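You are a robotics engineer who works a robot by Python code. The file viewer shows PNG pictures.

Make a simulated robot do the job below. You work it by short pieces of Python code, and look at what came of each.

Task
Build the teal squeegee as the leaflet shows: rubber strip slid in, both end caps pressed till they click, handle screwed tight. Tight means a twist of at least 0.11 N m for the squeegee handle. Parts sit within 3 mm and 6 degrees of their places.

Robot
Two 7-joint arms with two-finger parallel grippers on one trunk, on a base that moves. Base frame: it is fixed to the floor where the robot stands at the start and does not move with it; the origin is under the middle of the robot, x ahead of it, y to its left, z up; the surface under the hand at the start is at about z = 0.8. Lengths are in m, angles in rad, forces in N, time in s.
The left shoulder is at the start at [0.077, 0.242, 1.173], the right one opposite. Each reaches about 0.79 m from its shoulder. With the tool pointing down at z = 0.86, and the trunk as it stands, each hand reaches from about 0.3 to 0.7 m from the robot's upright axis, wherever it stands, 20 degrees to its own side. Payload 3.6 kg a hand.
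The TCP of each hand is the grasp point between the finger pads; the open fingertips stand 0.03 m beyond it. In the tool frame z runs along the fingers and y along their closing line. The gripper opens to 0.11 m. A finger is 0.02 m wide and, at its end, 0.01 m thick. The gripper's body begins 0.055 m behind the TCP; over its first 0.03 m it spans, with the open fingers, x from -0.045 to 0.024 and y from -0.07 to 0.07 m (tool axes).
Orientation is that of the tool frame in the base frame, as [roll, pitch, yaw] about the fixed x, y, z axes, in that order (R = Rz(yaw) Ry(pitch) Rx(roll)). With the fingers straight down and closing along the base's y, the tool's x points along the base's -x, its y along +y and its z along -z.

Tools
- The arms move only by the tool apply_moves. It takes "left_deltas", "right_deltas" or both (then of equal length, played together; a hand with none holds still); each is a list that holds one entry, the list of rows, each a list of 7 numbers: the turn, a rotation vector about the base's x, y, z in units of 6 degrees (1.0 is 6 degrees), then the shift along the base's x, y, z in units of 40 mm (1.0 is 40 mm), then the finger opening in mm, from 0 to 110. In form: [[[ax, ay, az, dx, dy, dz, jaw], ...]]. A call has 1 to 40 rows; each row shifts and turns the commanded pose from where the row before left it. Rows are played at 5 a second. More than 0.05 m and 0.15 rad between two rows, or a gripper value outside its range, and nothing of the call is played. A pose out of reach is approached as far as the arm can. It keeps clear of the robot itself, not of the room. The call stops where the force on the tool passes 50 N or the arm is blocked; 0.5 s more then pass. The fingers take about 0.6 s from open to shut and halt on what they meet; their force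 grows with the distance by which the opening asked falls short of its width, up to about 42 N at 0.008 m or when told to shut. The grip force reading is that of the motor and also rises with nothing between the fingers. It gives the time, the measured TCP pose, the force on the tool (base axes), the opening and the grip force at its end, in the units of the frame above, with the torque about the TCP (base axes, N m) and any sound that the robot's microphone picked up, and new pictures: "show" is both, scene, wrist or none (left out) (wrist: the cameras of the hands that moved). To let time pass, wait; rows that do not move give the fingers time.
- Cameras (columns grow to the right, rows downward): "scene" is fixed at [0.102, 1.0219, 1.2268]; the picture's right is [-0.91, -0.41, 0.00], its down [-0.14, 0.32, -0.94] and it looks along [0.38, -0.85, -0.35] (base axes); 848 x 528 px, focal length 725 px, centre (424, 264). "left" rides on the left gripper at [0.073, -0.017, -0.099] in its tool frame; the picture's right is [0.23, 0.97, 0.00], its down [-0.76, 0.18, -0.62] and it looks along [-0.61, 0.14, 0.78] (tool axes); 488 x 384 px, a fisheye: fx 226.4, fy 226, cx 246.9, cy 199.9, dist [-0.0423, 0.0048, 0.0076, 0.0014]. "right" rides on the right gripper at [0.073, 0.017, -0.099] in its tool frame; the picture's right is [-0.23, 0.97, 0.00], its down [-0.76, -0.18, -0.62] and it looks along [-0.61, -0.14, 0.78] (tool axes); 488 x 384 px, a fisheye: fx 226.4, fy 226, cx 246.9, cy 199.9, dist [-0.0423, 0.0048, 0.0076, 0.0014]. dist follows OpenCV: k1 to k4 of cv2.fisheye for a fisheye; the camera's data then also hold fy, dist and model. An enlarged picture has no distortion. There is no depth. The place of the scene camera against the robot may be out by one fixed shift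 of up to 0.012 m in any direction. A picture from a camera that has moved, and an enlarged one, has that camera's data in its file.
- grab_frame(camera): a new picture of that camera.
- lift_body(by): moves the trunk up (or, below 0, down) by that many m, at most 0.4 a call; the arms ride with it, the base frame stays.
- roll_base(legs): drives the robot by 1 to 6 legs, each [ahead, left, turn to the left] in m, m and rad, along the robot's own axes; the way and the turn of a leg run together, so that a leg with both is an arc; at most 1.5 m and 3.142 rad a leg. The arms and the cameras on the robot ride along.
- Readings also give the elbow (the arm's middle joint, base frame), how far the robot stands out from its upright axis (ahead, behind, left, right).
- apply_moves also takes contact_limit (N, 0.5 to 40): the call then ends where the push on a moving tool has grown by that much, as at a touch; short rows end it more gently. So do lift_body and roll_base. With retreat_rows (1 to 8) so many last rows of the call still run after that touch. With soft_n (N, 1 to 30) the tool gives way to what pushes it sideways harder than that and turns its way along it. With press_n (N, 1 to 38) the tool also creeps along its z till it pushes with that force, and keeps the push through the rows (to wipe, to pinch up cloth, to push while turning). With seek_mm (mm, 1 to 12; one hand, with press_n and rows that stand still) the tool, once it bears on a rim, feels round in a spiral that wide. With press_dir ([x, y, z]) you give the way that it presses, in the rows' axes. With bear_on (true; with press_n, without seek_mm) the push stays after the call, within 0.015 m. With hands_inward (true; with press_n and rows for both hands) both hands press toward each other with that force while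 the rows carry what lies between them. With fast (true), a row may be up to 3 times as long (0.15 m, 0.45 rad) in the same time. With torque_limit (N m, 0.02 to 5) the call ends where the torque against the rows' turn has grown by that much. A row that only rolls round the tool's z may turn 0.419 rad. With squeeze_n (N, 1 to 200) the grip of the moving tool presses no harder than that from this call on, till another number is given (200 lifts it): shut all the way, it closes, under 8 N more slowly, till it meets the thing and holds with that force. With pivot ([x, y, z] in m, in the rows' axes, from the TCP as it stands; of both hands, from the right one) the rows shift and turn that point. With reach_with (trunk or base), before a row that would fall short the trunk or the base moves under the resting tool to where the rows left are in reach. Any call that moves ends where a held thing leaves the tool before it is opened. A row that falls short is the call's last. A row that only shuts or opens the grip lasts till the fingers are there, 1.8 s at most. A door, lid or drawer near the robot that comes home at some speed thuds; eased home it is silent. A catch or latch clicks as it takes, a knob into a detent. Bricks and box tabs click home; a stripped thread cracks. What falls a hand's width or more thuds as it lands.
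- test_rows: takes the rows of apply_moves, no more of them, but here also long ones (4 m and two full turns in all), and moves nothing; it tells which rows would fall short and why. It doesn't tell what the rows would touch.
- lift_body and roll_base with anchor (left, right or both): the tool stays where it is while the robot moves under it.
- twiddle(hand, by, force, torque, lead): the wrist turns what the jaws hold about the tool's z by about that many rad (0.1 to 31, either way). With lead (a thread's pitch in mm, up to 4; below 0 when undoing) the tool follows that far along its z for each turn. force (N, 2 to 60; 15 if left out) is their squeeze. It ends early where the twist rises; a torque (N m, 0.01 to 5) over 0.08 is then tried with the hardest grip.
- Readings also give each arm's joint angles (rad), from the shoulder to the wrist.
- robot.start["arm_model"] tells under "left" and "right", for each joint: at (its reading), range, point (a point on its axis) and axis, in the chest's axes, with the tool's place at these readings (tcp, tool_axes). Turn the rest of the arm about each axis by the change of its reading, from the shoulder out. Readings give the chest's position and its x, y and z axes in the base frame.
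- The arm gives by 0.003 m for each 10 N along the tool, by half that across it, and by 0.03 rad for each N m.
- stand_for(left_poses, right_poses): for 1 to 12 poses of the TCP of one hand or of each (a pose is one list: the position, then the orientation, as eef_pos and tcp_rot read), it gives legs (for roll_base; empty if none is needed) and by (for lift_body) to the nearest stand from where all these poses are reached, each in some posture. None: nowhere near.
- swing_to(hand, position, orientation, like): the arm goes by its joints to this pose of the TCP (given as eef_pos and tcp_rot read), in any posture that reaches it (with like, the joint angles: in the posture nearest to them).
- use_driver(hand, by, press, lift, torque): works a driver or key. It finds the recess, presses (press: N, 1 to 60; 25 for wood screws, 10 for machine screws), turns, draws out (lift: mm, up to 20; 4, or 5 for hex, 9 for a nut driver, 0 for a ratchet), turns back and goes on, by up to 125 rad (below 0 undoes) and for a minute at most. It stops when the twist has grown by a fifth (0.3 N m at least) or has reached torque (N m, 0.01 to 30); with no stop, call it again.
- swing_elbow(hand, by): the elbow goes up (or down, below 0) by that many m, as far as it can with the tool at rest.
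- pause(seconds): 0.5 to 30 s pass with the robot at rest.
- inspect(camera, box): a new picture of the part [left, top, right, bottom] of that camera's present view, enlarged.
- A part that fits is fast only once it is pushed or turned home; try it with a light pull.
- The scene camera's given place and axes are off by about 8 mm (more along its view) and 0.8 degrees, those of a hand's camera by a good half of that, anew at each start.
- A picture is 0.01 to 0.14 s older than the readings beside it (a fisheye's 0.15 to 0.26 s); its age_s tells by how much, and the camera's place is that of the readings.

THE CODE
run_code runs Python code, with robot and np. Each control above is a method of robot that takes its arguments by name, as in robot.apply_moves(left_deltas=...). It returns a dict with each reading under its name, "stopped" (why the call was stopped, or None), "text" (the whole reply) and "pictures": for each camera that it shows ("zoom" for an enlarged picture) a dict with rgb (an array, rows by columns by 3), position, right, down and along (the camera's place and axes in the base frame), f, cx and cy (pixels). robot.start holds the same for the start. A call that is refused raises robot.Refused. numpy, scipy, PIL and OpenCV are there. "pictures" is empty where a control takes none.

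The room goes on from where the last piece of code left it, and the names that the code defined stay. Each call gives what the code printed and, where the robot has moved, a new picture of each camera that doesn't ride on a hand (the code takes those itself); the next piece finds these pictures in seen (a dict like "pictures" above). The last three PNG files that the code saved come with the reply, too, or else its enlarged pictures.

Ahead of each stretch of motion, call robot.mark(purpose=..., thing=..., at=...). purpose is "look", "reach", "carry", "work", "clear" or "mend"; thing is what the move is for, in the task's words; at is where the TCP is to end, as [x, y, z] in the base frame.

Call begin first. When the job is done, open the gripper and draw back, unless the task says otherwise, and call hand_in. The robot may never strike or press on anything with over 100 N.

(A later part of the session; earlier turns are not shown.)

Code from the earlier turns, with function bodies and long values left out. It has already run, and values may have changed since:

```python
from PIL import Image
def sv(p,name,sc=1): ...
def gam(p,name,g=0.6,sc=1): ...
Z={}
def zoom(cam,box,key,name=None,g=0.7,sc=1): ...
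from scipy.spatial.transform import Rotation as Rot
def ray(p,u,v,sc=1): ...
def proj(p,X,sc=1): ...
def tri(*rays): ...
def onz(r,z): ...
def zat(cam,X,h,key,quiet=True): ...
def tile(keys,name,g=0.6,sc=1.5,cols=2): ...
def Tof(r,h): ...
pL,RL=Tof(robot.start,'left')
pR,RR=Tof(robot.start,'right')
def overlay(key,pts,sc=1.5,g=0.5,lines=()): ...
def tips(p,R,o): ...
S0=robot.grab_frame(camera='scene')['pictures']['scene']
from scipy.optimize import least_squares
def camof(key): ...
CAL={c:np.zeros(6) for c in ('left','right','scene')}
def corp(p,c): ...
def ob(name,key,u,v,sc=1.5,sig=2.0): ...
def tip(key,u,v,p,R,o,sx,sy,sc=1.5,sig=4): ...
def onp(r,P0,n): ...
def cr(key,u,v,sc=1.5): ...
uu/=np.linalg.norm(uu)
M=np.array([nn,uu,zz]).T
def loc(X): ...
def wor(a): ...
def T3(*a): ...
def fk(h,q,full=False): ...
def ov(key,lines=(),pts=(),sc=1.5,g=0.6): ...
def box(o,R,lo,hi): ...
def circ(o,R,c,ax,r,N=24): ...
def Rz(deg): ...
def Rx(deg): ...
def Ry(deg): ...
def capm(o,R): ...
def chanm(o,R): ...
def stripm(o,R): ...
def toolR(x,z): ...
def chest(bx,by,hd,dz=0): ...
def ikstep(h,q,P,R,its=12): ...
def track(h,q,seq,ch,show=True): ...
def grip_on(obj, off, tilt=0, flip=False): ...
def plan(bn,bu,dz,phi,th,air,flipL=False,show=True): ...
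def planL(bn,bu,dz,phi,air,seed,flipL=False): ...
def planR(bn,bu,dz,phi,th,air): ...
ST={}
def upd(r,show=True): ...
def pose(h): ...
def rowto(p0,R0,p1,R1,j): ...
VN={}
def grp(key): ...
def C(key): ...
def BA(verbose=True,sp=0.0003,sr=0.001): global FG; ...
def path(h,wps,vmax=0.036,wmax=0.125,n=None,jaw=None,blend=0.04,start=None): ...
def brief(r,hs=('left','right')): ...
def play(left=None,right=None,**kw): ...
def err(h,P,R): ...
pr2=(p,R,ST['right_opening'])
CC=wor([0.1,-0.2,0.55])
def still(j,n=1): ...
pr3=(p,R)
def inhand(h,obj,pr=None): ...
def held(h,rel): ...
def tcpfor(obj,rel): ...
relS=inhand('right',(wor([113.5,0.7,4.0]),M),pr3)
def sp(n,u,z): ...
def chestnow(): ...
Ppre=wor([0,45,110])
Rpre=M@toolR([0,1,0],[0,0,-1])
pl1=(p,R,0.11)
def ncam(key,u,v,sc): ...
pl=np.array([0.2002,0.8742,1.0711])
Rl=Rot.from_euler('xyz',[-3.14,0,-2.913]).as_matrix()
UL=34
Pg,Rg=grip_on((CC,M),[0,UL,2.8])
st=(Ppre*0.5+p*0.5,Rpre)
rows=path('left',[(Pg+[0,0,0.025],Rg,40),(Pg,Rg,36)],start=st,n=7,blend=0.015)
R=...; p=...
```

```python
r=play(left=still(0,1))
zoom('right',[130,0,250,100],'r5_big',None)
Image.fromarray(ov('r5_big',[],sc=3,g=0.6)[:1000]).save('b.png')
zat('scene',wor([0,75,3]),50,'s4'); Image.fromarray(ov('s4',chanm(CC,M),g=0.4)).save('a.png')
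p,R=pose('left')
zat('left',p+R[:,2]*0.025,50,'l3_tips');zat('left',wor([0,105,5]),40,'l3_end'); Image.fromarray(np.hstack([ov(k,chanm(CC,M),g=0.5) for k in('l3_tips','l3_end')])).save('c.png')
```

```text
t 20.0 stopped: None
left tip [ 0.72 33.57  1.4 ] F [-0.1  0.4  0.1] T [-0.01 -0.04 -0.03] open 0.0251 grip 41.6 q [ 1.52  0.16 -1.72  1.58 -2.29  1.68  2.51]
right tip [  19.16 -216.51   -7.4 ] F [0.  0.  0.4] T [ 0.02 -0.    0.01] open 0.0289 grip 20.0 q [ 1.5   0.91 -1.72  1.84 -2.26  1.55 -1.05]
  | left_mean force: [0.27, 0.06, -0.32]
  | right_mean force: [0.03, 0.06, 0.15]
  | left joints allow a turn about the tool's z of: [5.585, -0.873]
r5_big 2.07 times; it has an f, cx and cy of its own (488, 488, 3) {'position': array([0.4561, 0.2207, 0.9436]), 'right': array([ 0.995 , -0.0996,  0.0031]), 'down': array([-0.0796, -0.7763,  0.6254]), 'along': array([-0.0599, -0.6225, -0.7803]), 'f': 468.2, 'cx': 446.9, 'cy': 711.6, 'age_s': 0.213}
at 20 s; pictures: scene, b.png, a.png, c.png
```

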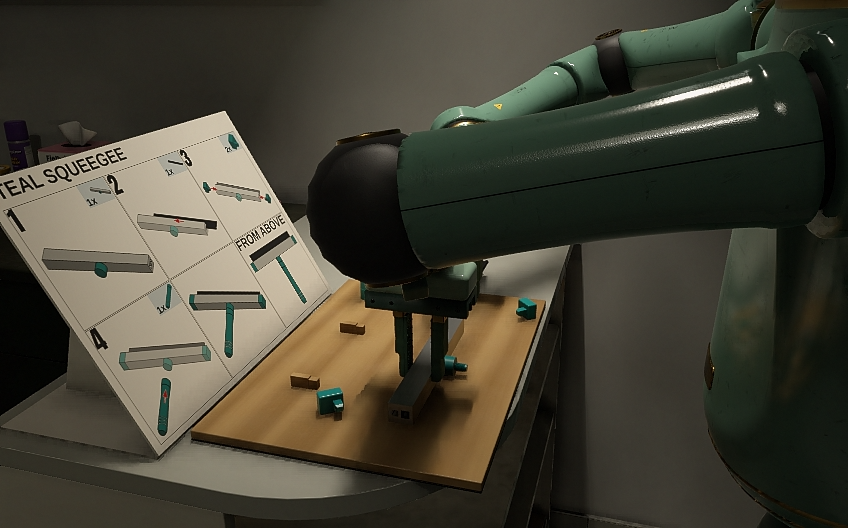

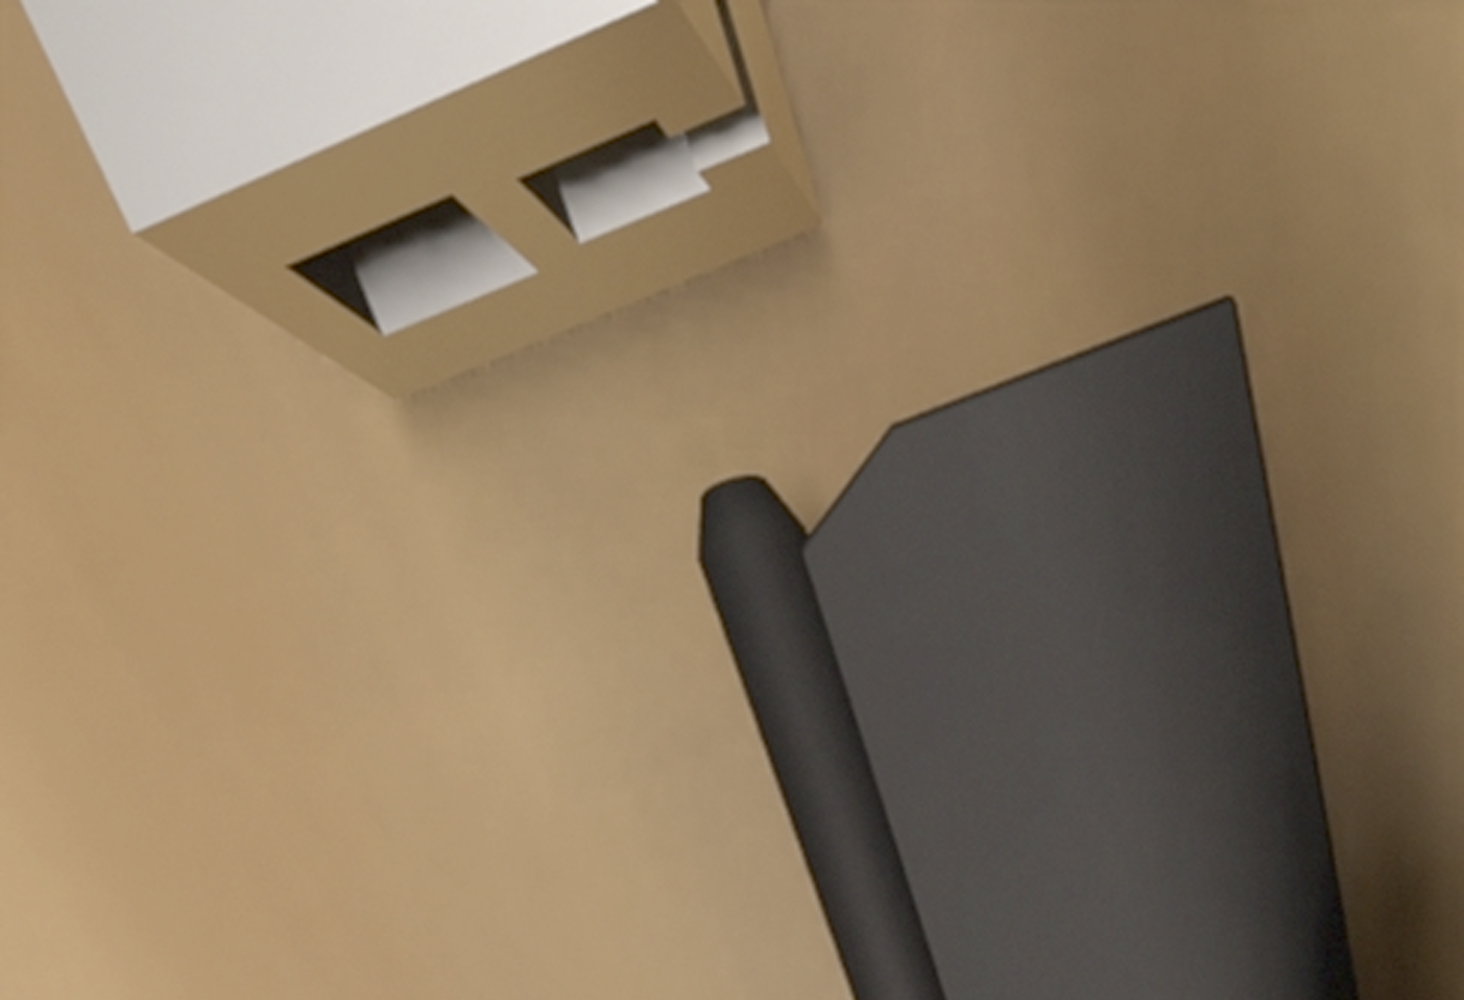

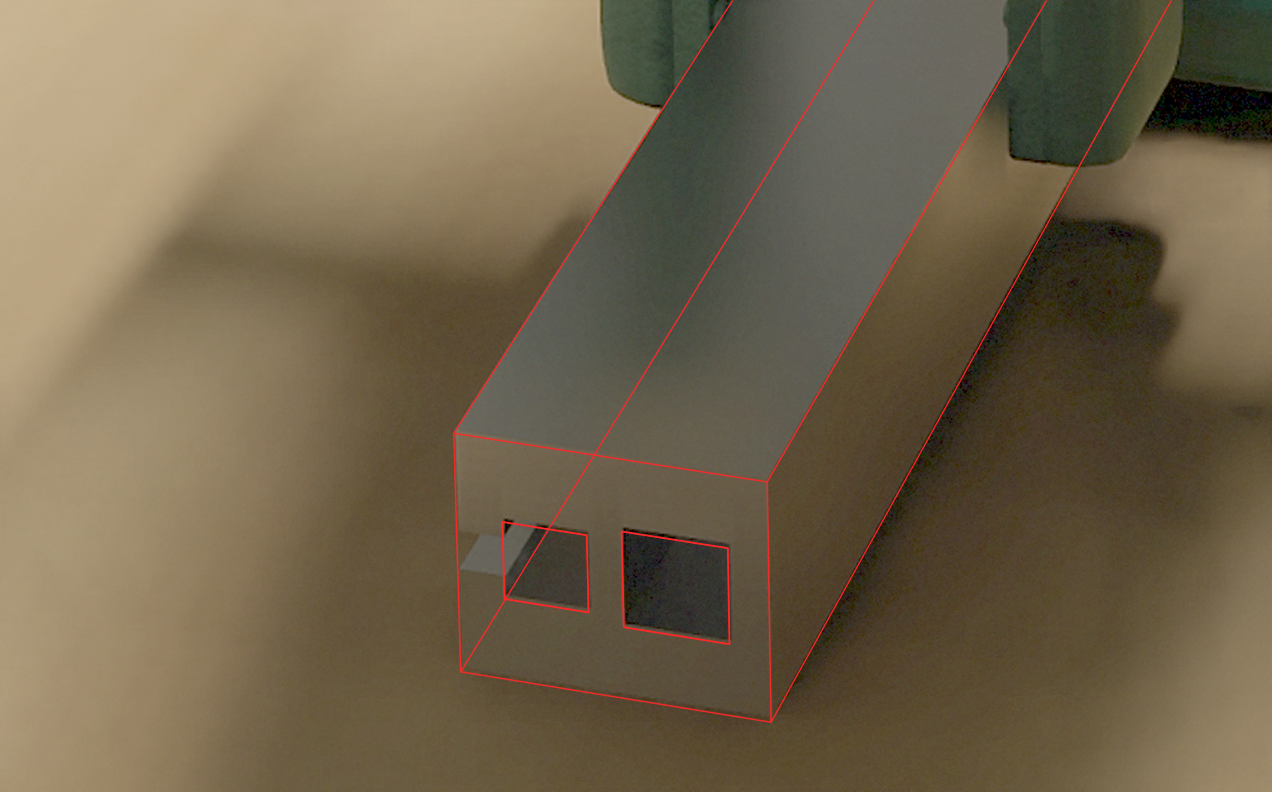

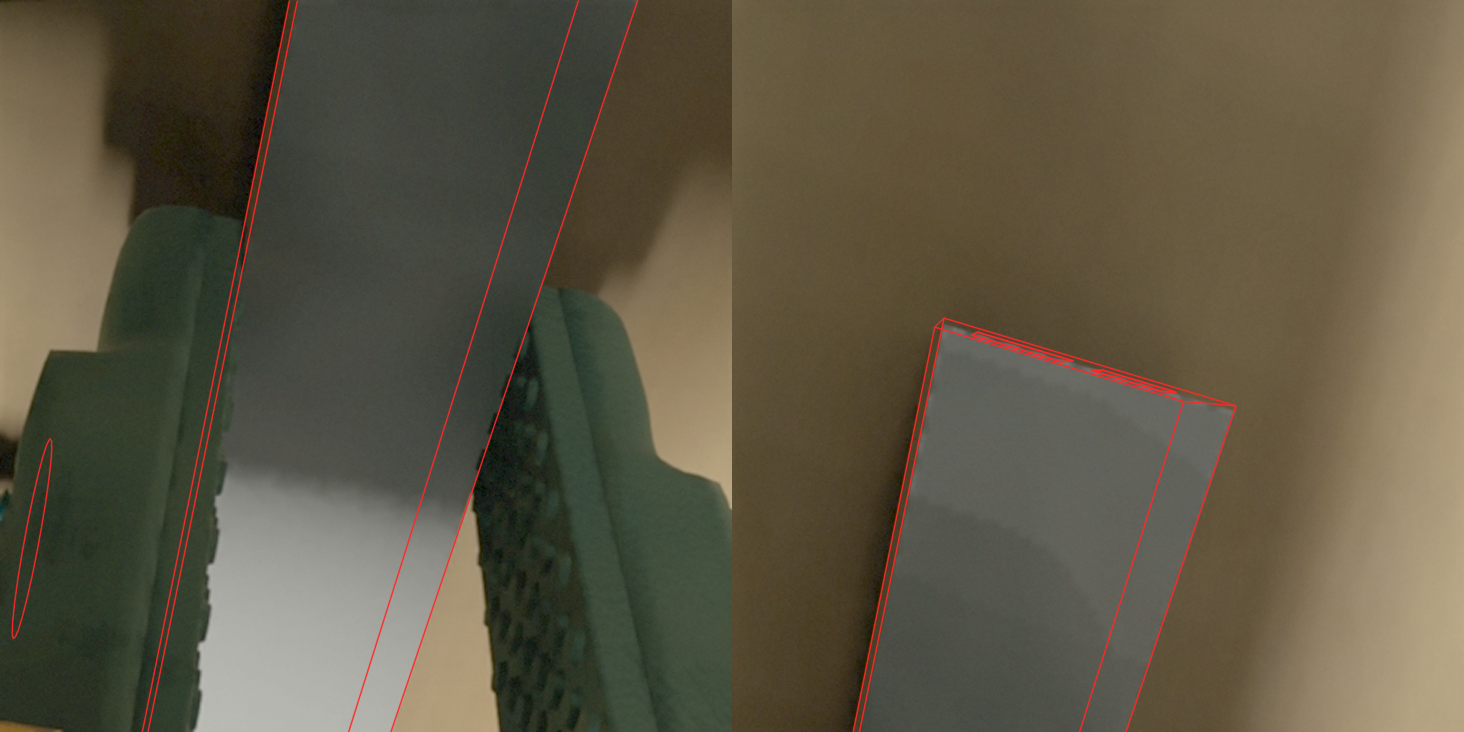

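```python
def fitcam(key,pairs,sc,sp_=0.0015,sr=0.003,sig=1.5,obj=None):
    o,Rm=obj if obj is not None else (CC,M)
    def f(x):
        q=corp(Z[key],CAL[camof(key)]+x)
        return np.r_[np.concatenate([(proj(q,o+Rm@np.array(X)/1000,sc)-uv)/sig for X,uv in pairs]),x[:3]/sp_,x[3:]/sr]
    s=least_squares(f,np.zeros(6),x_scale=0.001); VN[grp(key)]=s.x; print('fit',s.x,np.round(s.fun[:-6]*sig,1))
fitcam('r5_big',[((-13,-110,11),(134,234)),((-9.65,-110,4.4),(288,266)),((-0.85,-110,4.4),(453,196)),((-9.65,-110,-4.4),(385,336)),((-0.85,-110,-4.4),(538,271)),((2.07,-110,3.55),(519,180)),((9.12,-110,3.55),(657,120)),((2.07,-110,-3.55),(581,243)),((9.12,-110,-3.55),(711,189)),((13,-110,-1.75),(770,141)),((13,-110,1.75),(745,103))],3)
print('corner',T3(('r5_big',1232,296,3),('s2_tip',585,235)))
for z in(0,0.5,1):
    zw=CC[2]+z/1000
    print(z,'corner',loc(onz(cr('r5_big',1232,296,3),zw+0.001)),'knee',loc(onz(cr('r5_big',893,425,3),zw+0.001)),'sh',loc(onz(cr('r5_big',699,558,3),zw)),loc(onz(cr('r5_big',808,537,3),zw)),'edge',loc(onz(cr('r5_big',1356,999,3),zw+.001)),loc(onz(cr('r5_big',855,999,3),zw)))
print(loc(held('right',relS)[0]))
print('chan top corner seen by scene',loc(onp(cr('s2_tip',893,210),wor([0,-110,0]),uu)))
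```

```text
fit [ 0.0001  0.0007  0.0005 -0.0028  0.0003  0.002 ] [-0.5  0.  -0.1  0.7  0.1 -1.3  1.7 -0.3 -0.1  0.9 -1.1 -1.3 -1.4 -1.1  1.2  0.2 -1.1  0.1  0.2  0.2  1.3  2. ]
corner (array([  33.15, -120.65,    2.4 ]), [0.0, 0.0])
0 corner [  33.2004 -120.2948    1.    ] knee [  15.3579 -120.2174    1.    ] sh [   3.2223 -121.807     0.    ] [   9.2003 -122.4712    0.    ] edge [  33.025  -147.6984    1.    ] [   3.1695 -140.53      0.    ]
0.5 corner [  33.1946 -120.4186    1.5   ] knee [  15.4333 -120.3416    1.5   ] sh [   3.3517 -121.9229    0.5   ] [   9.3028 -122.5841    0.5   ] edge [  33.0199 -147.6975    1.5   ] [   3.2992 -140.5614    0.5   ]
1 corner [  33.1888 -120.5424    2.    ] knee [  15.5087 -120.4658    2.    ] sh [   3.4812 -122.0388    1.    ] [   9.4053 -122.697     1.    ] edge [  33.0149 -147.6966    2.    ] [   3.4289 -140.5929    1.    ]
[   7.3624 -228.4094    0.4247]
chan top corner seen by scene [  12.9553 -110.       11.1451]
at 20 s; pictures: none, as the robot has not moved
```

```python
def lin(d,n,j,rot=(0,0,0),Mx=None):
    Mx=M if Mx is None else Mx
    return [[float(t) for t in list(Mx@np.array(rot,float)/6/n)+list(Mx@np.array(d,float)/40/n)]+[j] for _ in range(n)]
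robot.mark(purpose='work',thing='rubber strip',at=sp(5.6,-140,0)[0].tolist())
r=play(right=lin([-0.95,8,-1.2],2,0),contact_limit=3)
zoom('right',[130,0,250,100],'r6_big',None)
Image.fromarray(ov('r6_big',[],sc=3,g=0.6)[:1000]).save('b.png')
print(loc(held('right',relS)[0]))
```

```text
t 20.8 stopped: None
left tip [ 0.88 33.55  1.5 ] F [0.  0.8 0. ] T [ 0.02 -0.01  0.03] open 0.0251 grip 42.1 q [ 1.52  0.16 -1.72  1.57 -2.29  1.68  2.51]
right tip [  17.26 -207.98   -8.8 ] F [ 0.5 -0.1 -0.6] T [ 0.01  0.01 -0.01] open 0.0289 grip 19.3 q [ 1.5   0.89 -1.72  1.85 -2.27  1.55 -1.03]
  | right joints allow a turn about the tool's z of: [4.363, -2.094]
r6_big 2.07 times; it has an f, cx and cy of its own (488, 488, 3) {'position': array([0.4525, 0.2281, 0.9429]), 'right': array([ 0.9951, -0.099 ,  0.0038]), 'down': array([-0.0795, -0.7751,  0.6269]), 'along': array([-0.0591, -0.6242, -0.7791]), 'f': 468.2, 'cx': 446.9, 'cy': 711.6, 'age_s': 0.214}
[   5.4629 -219.8869   -0.9753]
at 21 s; pictures: scene, b.png
```

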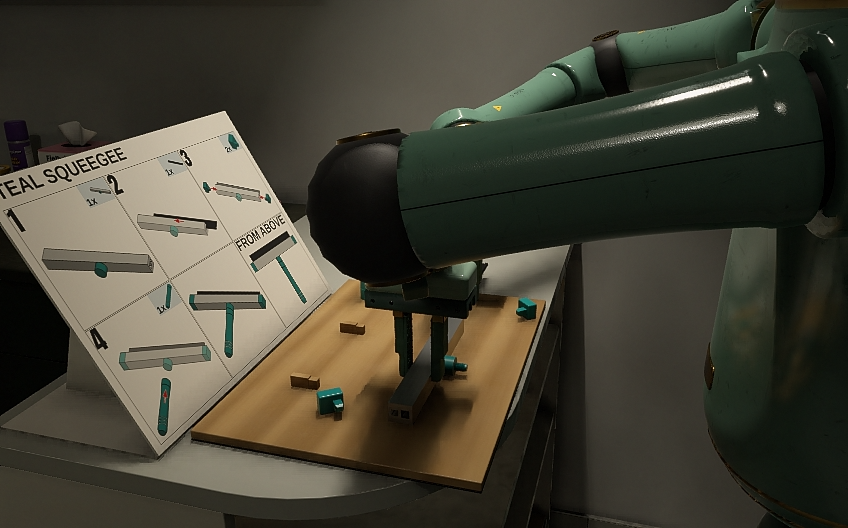

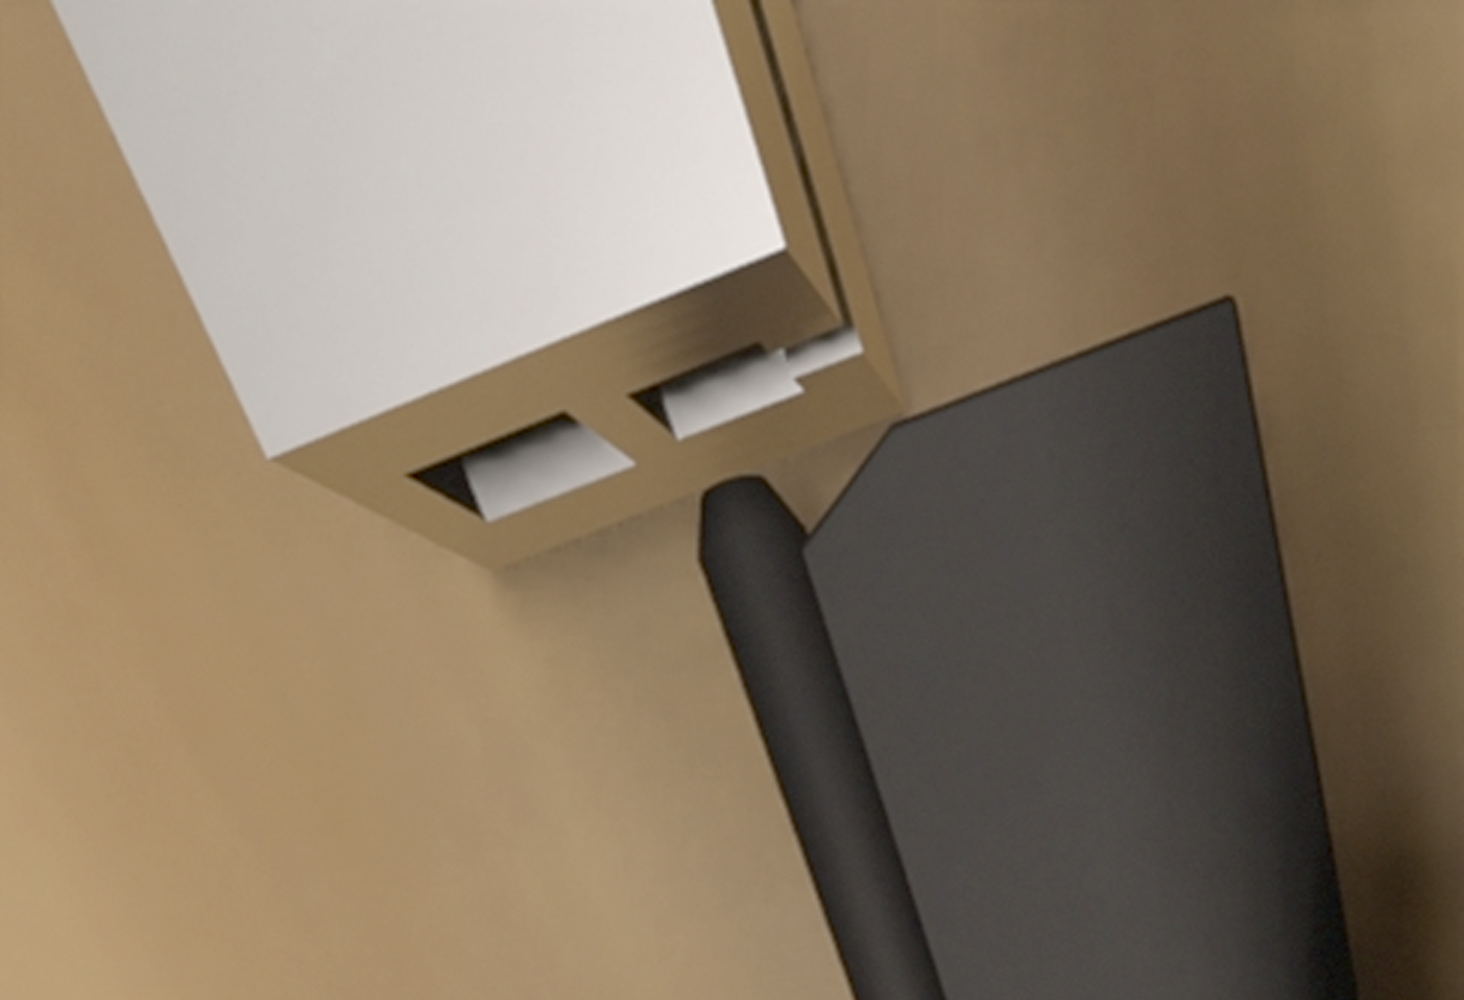

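```python
fitcam('r6_big',[((-13,-110,11),(269,459)),((13,-110,11),(785,246)),((-9.65,-110,4.4),(407,474)),((-0.85,-110,4.4),(566,410)),((-9.65,-110,-4.4),(487,521)),((-0.85,-110,-4.4),(636,463)),((2.07,-110,3.55),(626,394)),((9.12,-110,3.55),(759,341)),((2.07,-110,-3.55),(678,441)),((9.12,-110,-3.55),(804,390)),((13,-110,-1.75),(863,351))],3)
def Rcam(q): return np.array([q['right'],q['down'],q['along']]).T
q5=C('r5_big');q6=C('r6_big')
def carry(X,qa,qb): return qb['position']+Rcam(qb)@Rcam(qa).T@(X-qa['position'])
print(loc(q5['position']),loc(q6['position']))
print(loc(carry(wor([6.55,-120.3,1.4]),q5,q6)))
```

```text
fit [ 0.0011  0.0007  0.0008 -0.0021  0.0007  0.0016] [-0.7 -0.6  0.6 -0.1 -1.1  0.2 -0.7  0.1  2.5  0.2 -0.3  0.8  0.4  0.2 -0.2  0.1  1.4 -1.7 -1.4  0.8 -0.3  0. ]
[  31.9208 -147.4991  110.8446] [  30.2692 -140.1506  109.9775]
[   4.9222 -113.1354    0.4819]
at 21 s; pictures: none, as the robot has not moved
```

```python
r=play(right=lin([0.55,3,-0.2],1,0)+lin([0,24,0],5,0),contact_limit=5)
zoom('right',[130,0,290,160],'r7_big',None)
Image.fromarray(ov('r7_big',[],sc=2,g=0.6)).save('b.png')
print(loc(held('right',relS)[0]))
```

```text
t 22.4 stopped: None
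left tip [ 0.79 33.56  1.5 ] F [-0.3 -0.3 -0.1] T [-0.   -0.01 -0.04] open 0.0251 grip 41.6 q [ 1.52  0.16 -1.72  1.57 -2.29  1.68  2.51]
right tip [  16.98 -178.78   -9.1 ] F [-0.6 -0.5 -0.7] T [-0.02 -0.01 -0.04] open 0.0289 grip 19.3 q [ 1.5   0.83 -1.71  1.85 -2.29  1.57 -0.97]
  | right joints allow a turn about the tool's z of: [4.363, -2.269]
r7_big 1.61 times; it has an f, cx and cy of its own (488, 488, 3) {'position': array([0.4507, 0.2553, 0.9433]), 'right': array([ 0.9948, -0.1022,  0.0031]), 'down': array([-0.0814, -0.7735,  0.6285]), 'along': array([-0.0619, -0.6255, -0.7778]), 'f': 364.3, 'cx': 354.0, 'cy': 553.5, 'age_s': 0.218}
[   5.1899 -190.7211   -1.3103]
at 22 s; pictures: scene, b.png
```

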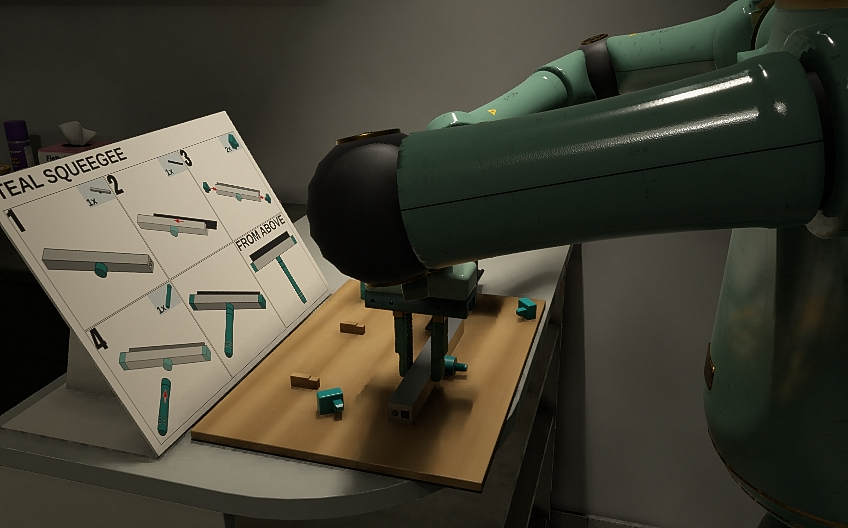

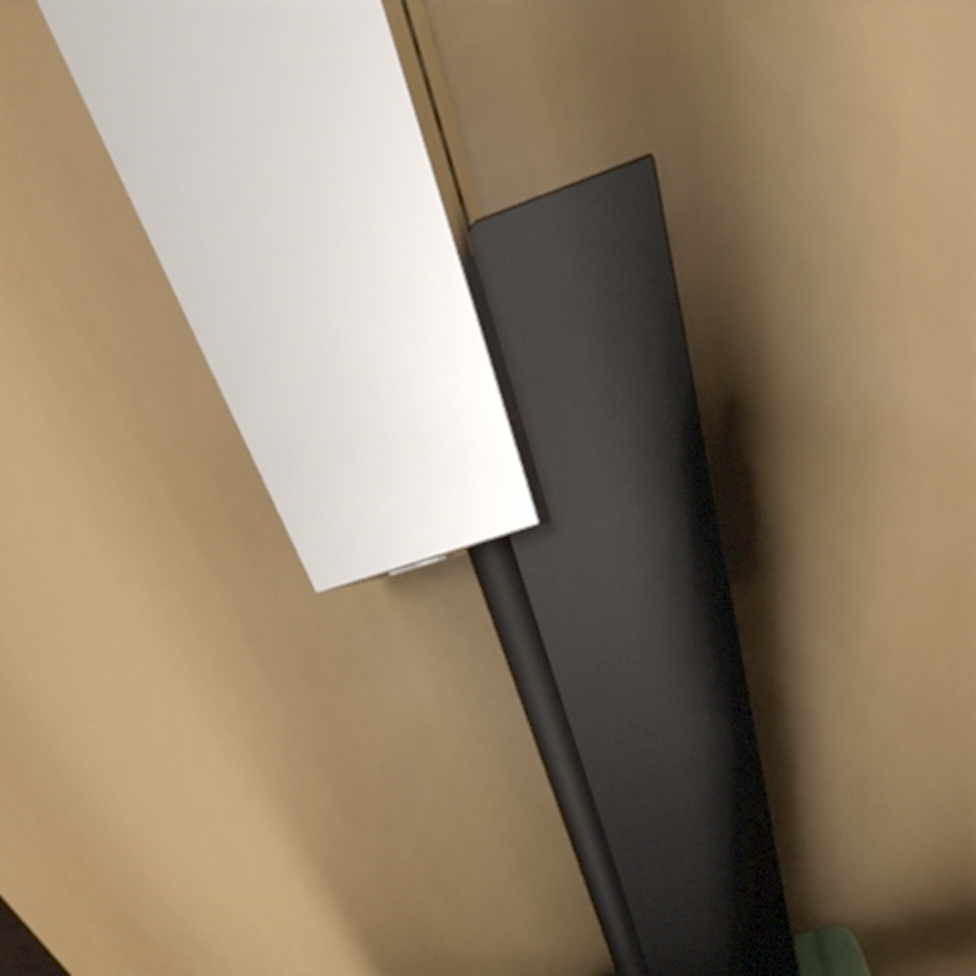

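```python
r=play(right=lin([0.4,54,0.2],11,0),contact_limit=8)
Z['r8_full']=robot.grab_frame(camera='right')['pictures']['right']; gam(Z['r8_full'],'c.png',0.7,2)
Z['l8_full']=robot.grab_frame(camera='left')['pictures']['left']; gam(Z['l8_full'],'b.png',0.7,2)
print(loc(held('right',relS)[0]))
```

```text
t 25.0 stopped: None
left tip [ 0.8  33.65  1.5 ] F [-0.  -0.2 -0.5] T [0.04 0.   0.02] open 0.0251 grip 42.5 q [ 1.52  0.16 -1.72  1.57 -2.29  1.68  2.51]
right tip [  17.03 -125.24   -6.8 ] F [-0.5 -0.   0.2] T [0.   0.   0.02] open 0.0289 grip 19.6 q [ 1.49  0.68 -1.71  1.82 -2.31  1.61 -0.87]
  | right joints allow a turn about the tool's z of: [4.189, -2.269]
[   5.2638 -137.1747    1.013 ]
at 25 s; pictures: scene, c.png, b.png
```

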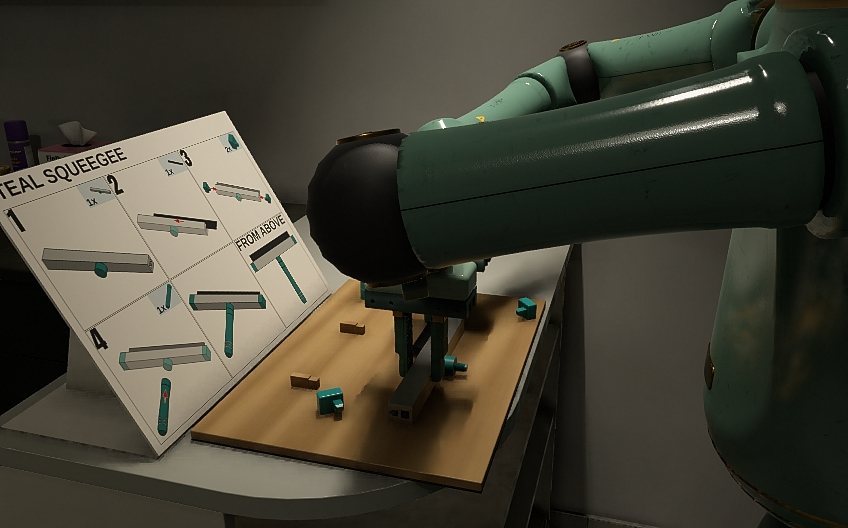

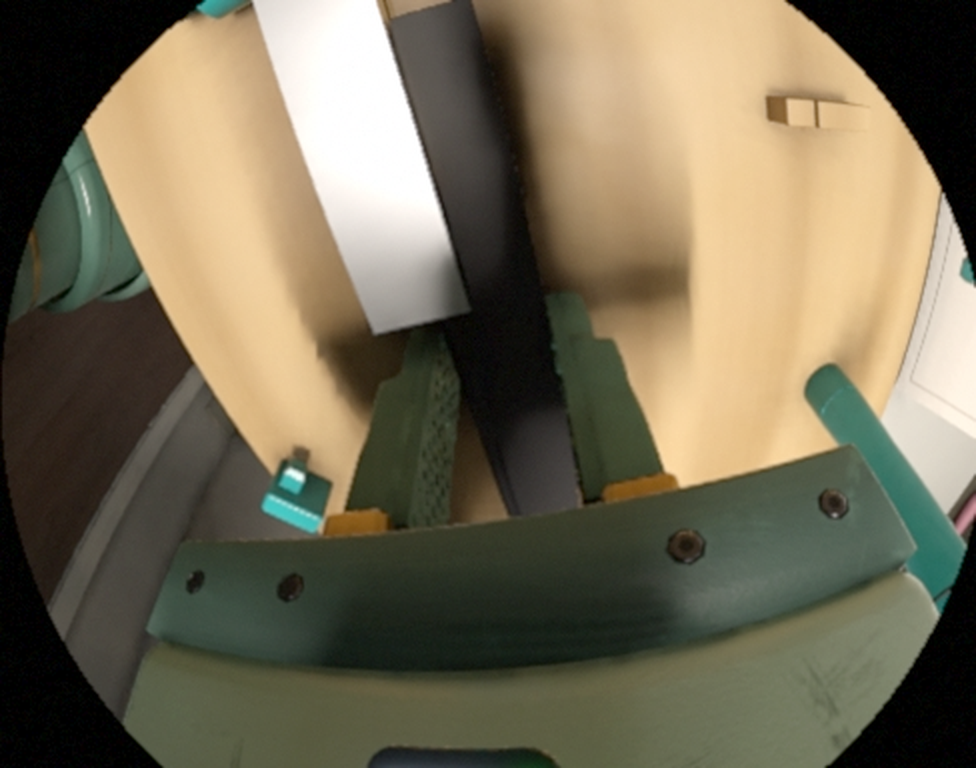

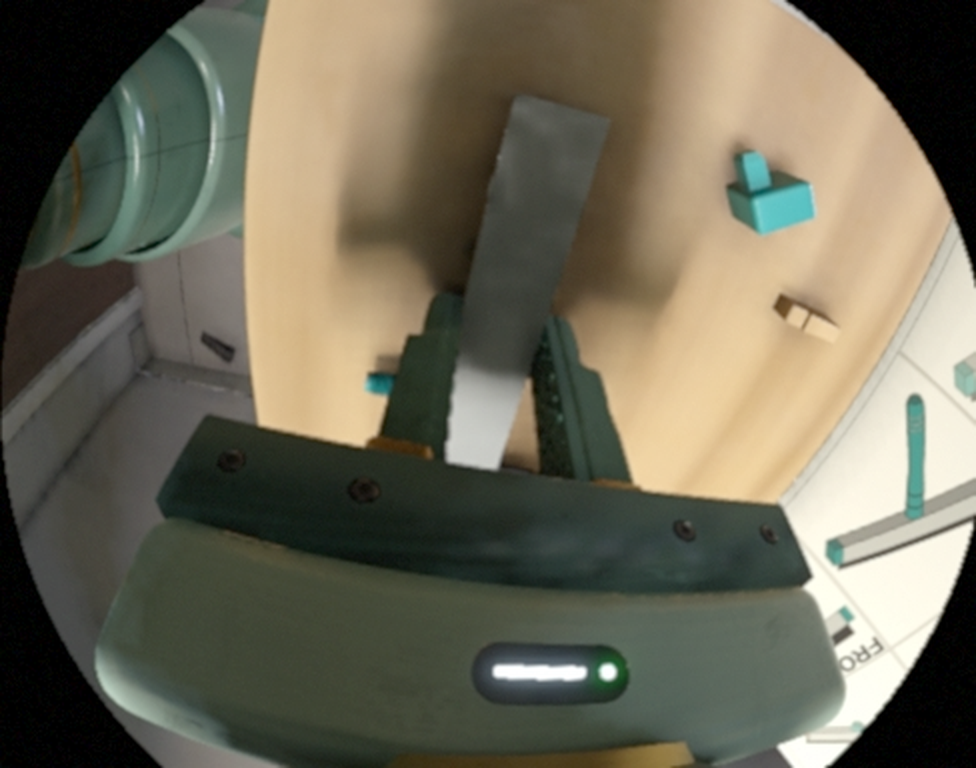

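```python
p,R=pose('right')
robot.mark(purpose='reach',thing='rubber strip',at=(p+M@[-0.0075,-0.148,0]).tolist())
rows=still(42,1)+lin([0,-12,0],1,42)+lin([0,-108,0],4,42)+lin([0,-18,0],1,42)+lin([-2.5,-8,0],1,36)+lin([-5,-2,0],1,16)+still(0,1)
r=play(right=rows)
Z['r9_full']=robot.grab_frame(camera='right')['pictures']['right']; gam(Z['r9_full'],'c.png',0.7,2)
p,R=pose('right'); zat('right',p+R[:,2]*0.02+R[:,0]*0.015,45,'r9_t'); Image.fromarray(ov('r9_t',stripm(wor([5.6,-138,0]),M),g=.5)).save('b.png')
```

```text
t 28.6 stopped: None
left tip [ 0.18 33.5   1.3 ] F [-0.1 -0.3 -1.1] T [0.02 0.01 0.04] open 0.025 grip 41.9 q [ 1.52  0.16 -1.72  1.57 -2.29  1.68  2.51]
right tip [   9.39 -274.76   -8.1 ] F [ 0.2 -0.1  0.5] T [0.05 0.   0.03] open 0.0002 grip 0.1 q [ 1.5   1.06 -1.72  1.85 -2.22  1.5  -1.18]
  | right joints allow a turn about the tool's z of: [4.538, -1.92]
at 29 s; pictures: scene, c.png, b.png
```

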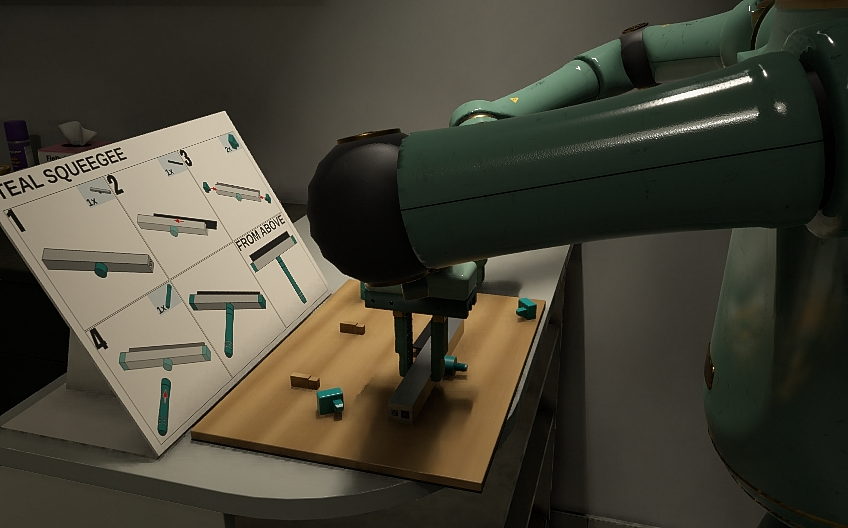

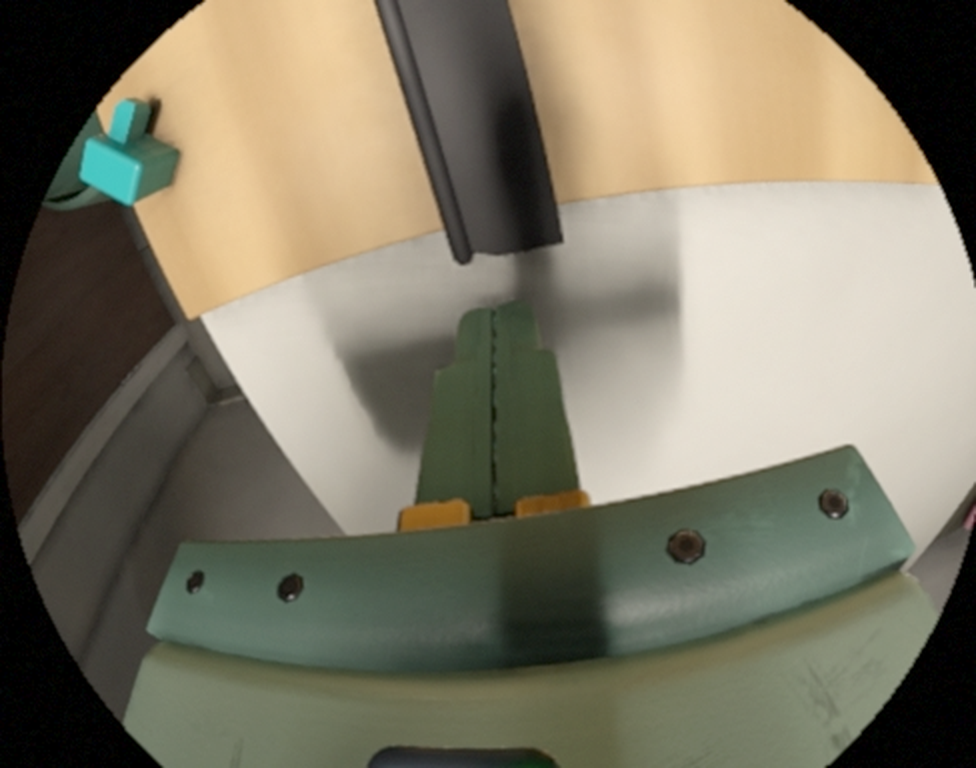

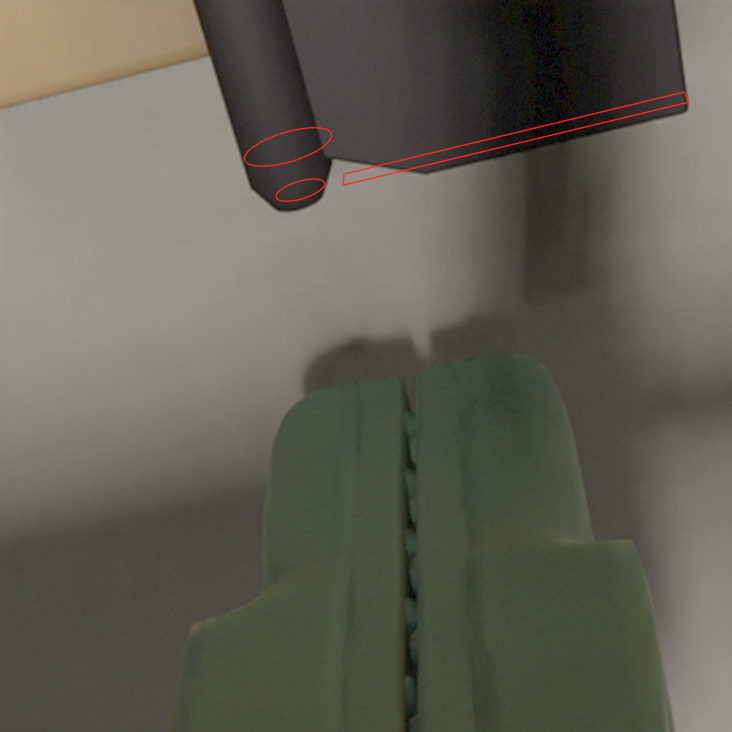

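```python
p,R=pose('right')
robot.mark(purpose='work',thing='rubber strip',at=(p+M@[0,0.154,0.001]).tolist())
r=play(right=lin([0,10,1],2,0)+lin([0,140,0],28,0),contact_limit=8)
p,R=pose('right'); zat('right',p+R[:,2]*0.02+R[:,0]*0.015,45,'r10_t')
zat('left',wor([10,105,5]),45,'l10_end'); Image.fromarray(np.hstack([ov(k,chanm(CC,M),g=0.5) for k in('r10_t','l10_end')])).save('c.png')
zat('scene',wor([5,100,3]),40,'s10'); Image.fromarray(ov('s10',[],g=0.4)).save('a.png')
```

```text
t 35.0 stopped: None
left tip [ 0.77 34.16  2.4 ] F [0.1 1.9 0.6] T [ 0.02  0.04 -0.03] open 0.025 grip 42.0 q [ 1.52  0.17 -1.72  1.58 -2.29  1.67  2.51]
right tip [   8.46 -123.13   -7.1 ] F [-0.5 -0.5 -0.6] T [-0.01 -0.02  0.05] open 0.0002 grip 0.0 q [ 1.48  0.69 -1.7   1.86 -2.32  1.62 -0.84]
  | right joints allow a turn about the tool's z of: [4.189, -2.443]
at 35 s; pictures: scene, c.png, a.png
```

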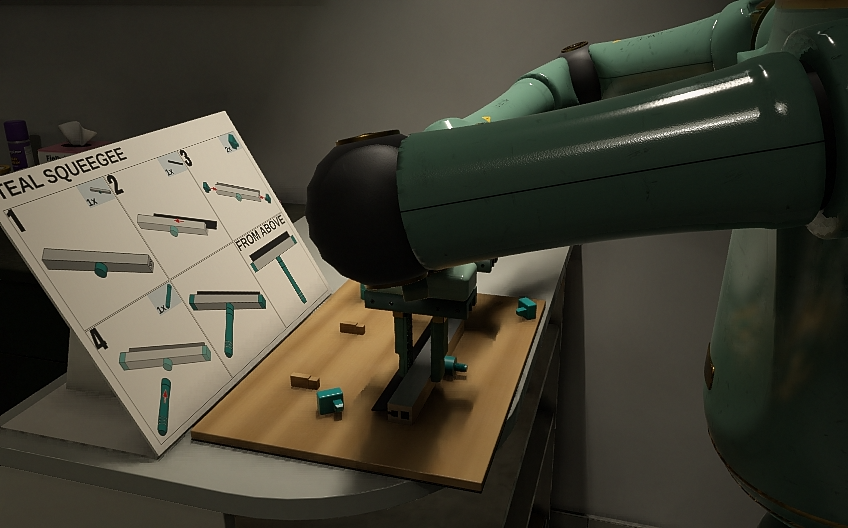

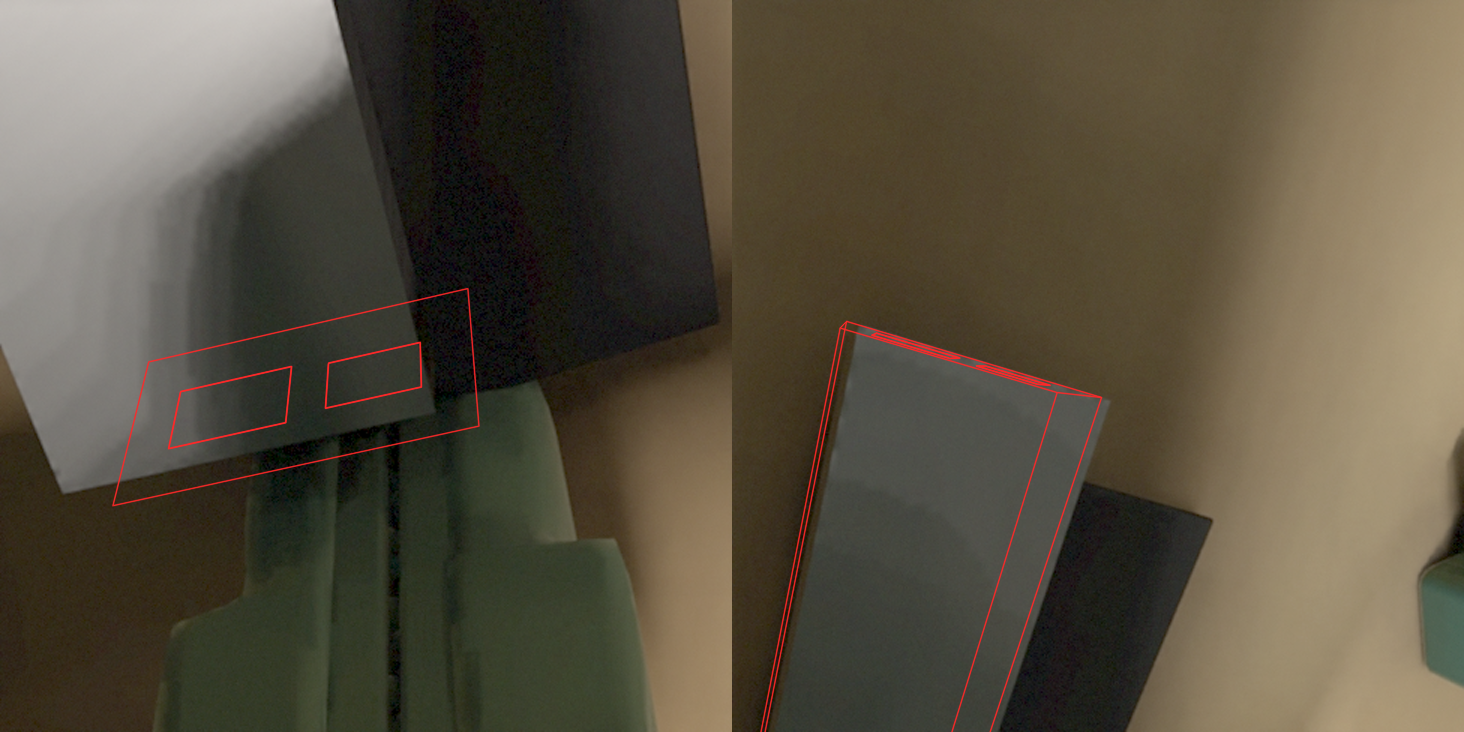

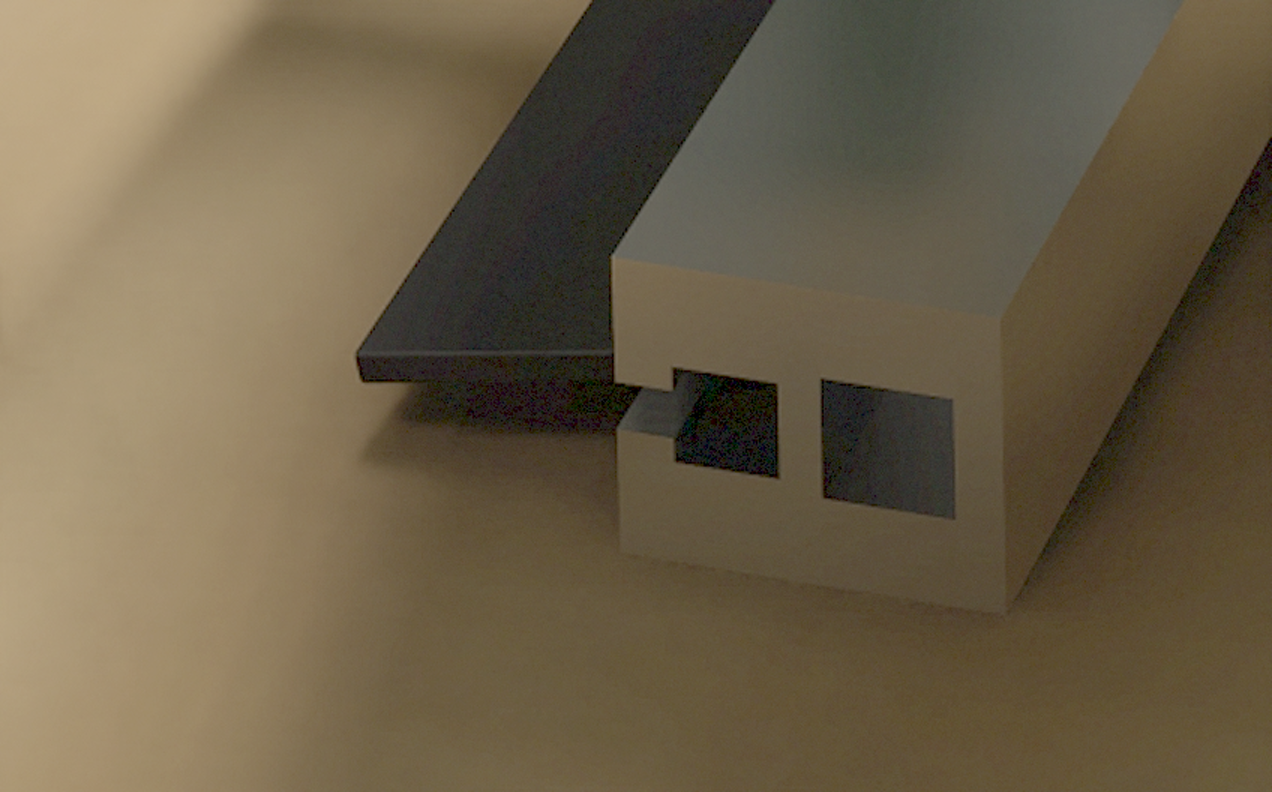

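```python
r=play(right=lin([0,9,0],9,0),contact_limit=4)
def lookends(t):
    p,R=pose('right'); zat('right',p+R[:,2]*0.02+R[:,0]*0.015,45,f'r{t}_t')
    zat('left',wor([10,105,5]),45,f'l{t}_end'); Image.fromarray(np.hstack([ov(k,[],g=0.5) for k in(f'r{t}_t',f'l{t}_end')])).save('c.png')
    zat('scene',wor([5,100,3]),40,f's{t}'); Image.fromarray(ov(f's{t}',[],g=0.4)).save('a.png')
lookends(11)
```

```text
t 36.7 stopped: stopped in row 6 (right hand): the force on the tool changed by as much as was asked; the commanded pose now lies on the row's line, as far along as the tool got
left tip [ 0.44 34.7   2.5 ] F [0.4 0.2 0.4] T [ 0.07 -0.01  0.01] open 0.025 grip 42.4 q [ 1.52  0.17 -1.72  1.59 -2.29  1.67  2.51]
right tip [   8.34 -118.68   -7.9 ] F [-0.1 -0.2 -0.2] T [-0.03  0.    0.01] open 0.0002 grip 0.1 q [ 1.48  0.68 -1.7   1.86 -2.32  1.62 -0.84]
  | right joints allow a turn about the tool's z of: [4.189, -2.443]
  | stopped in row 6 (right hand): the force on the tool changed by as much as was asked; the commanded pose now lies on the row's line, as far along as the tool got
at 37 s; pictures: scene, c.png, a.png
```

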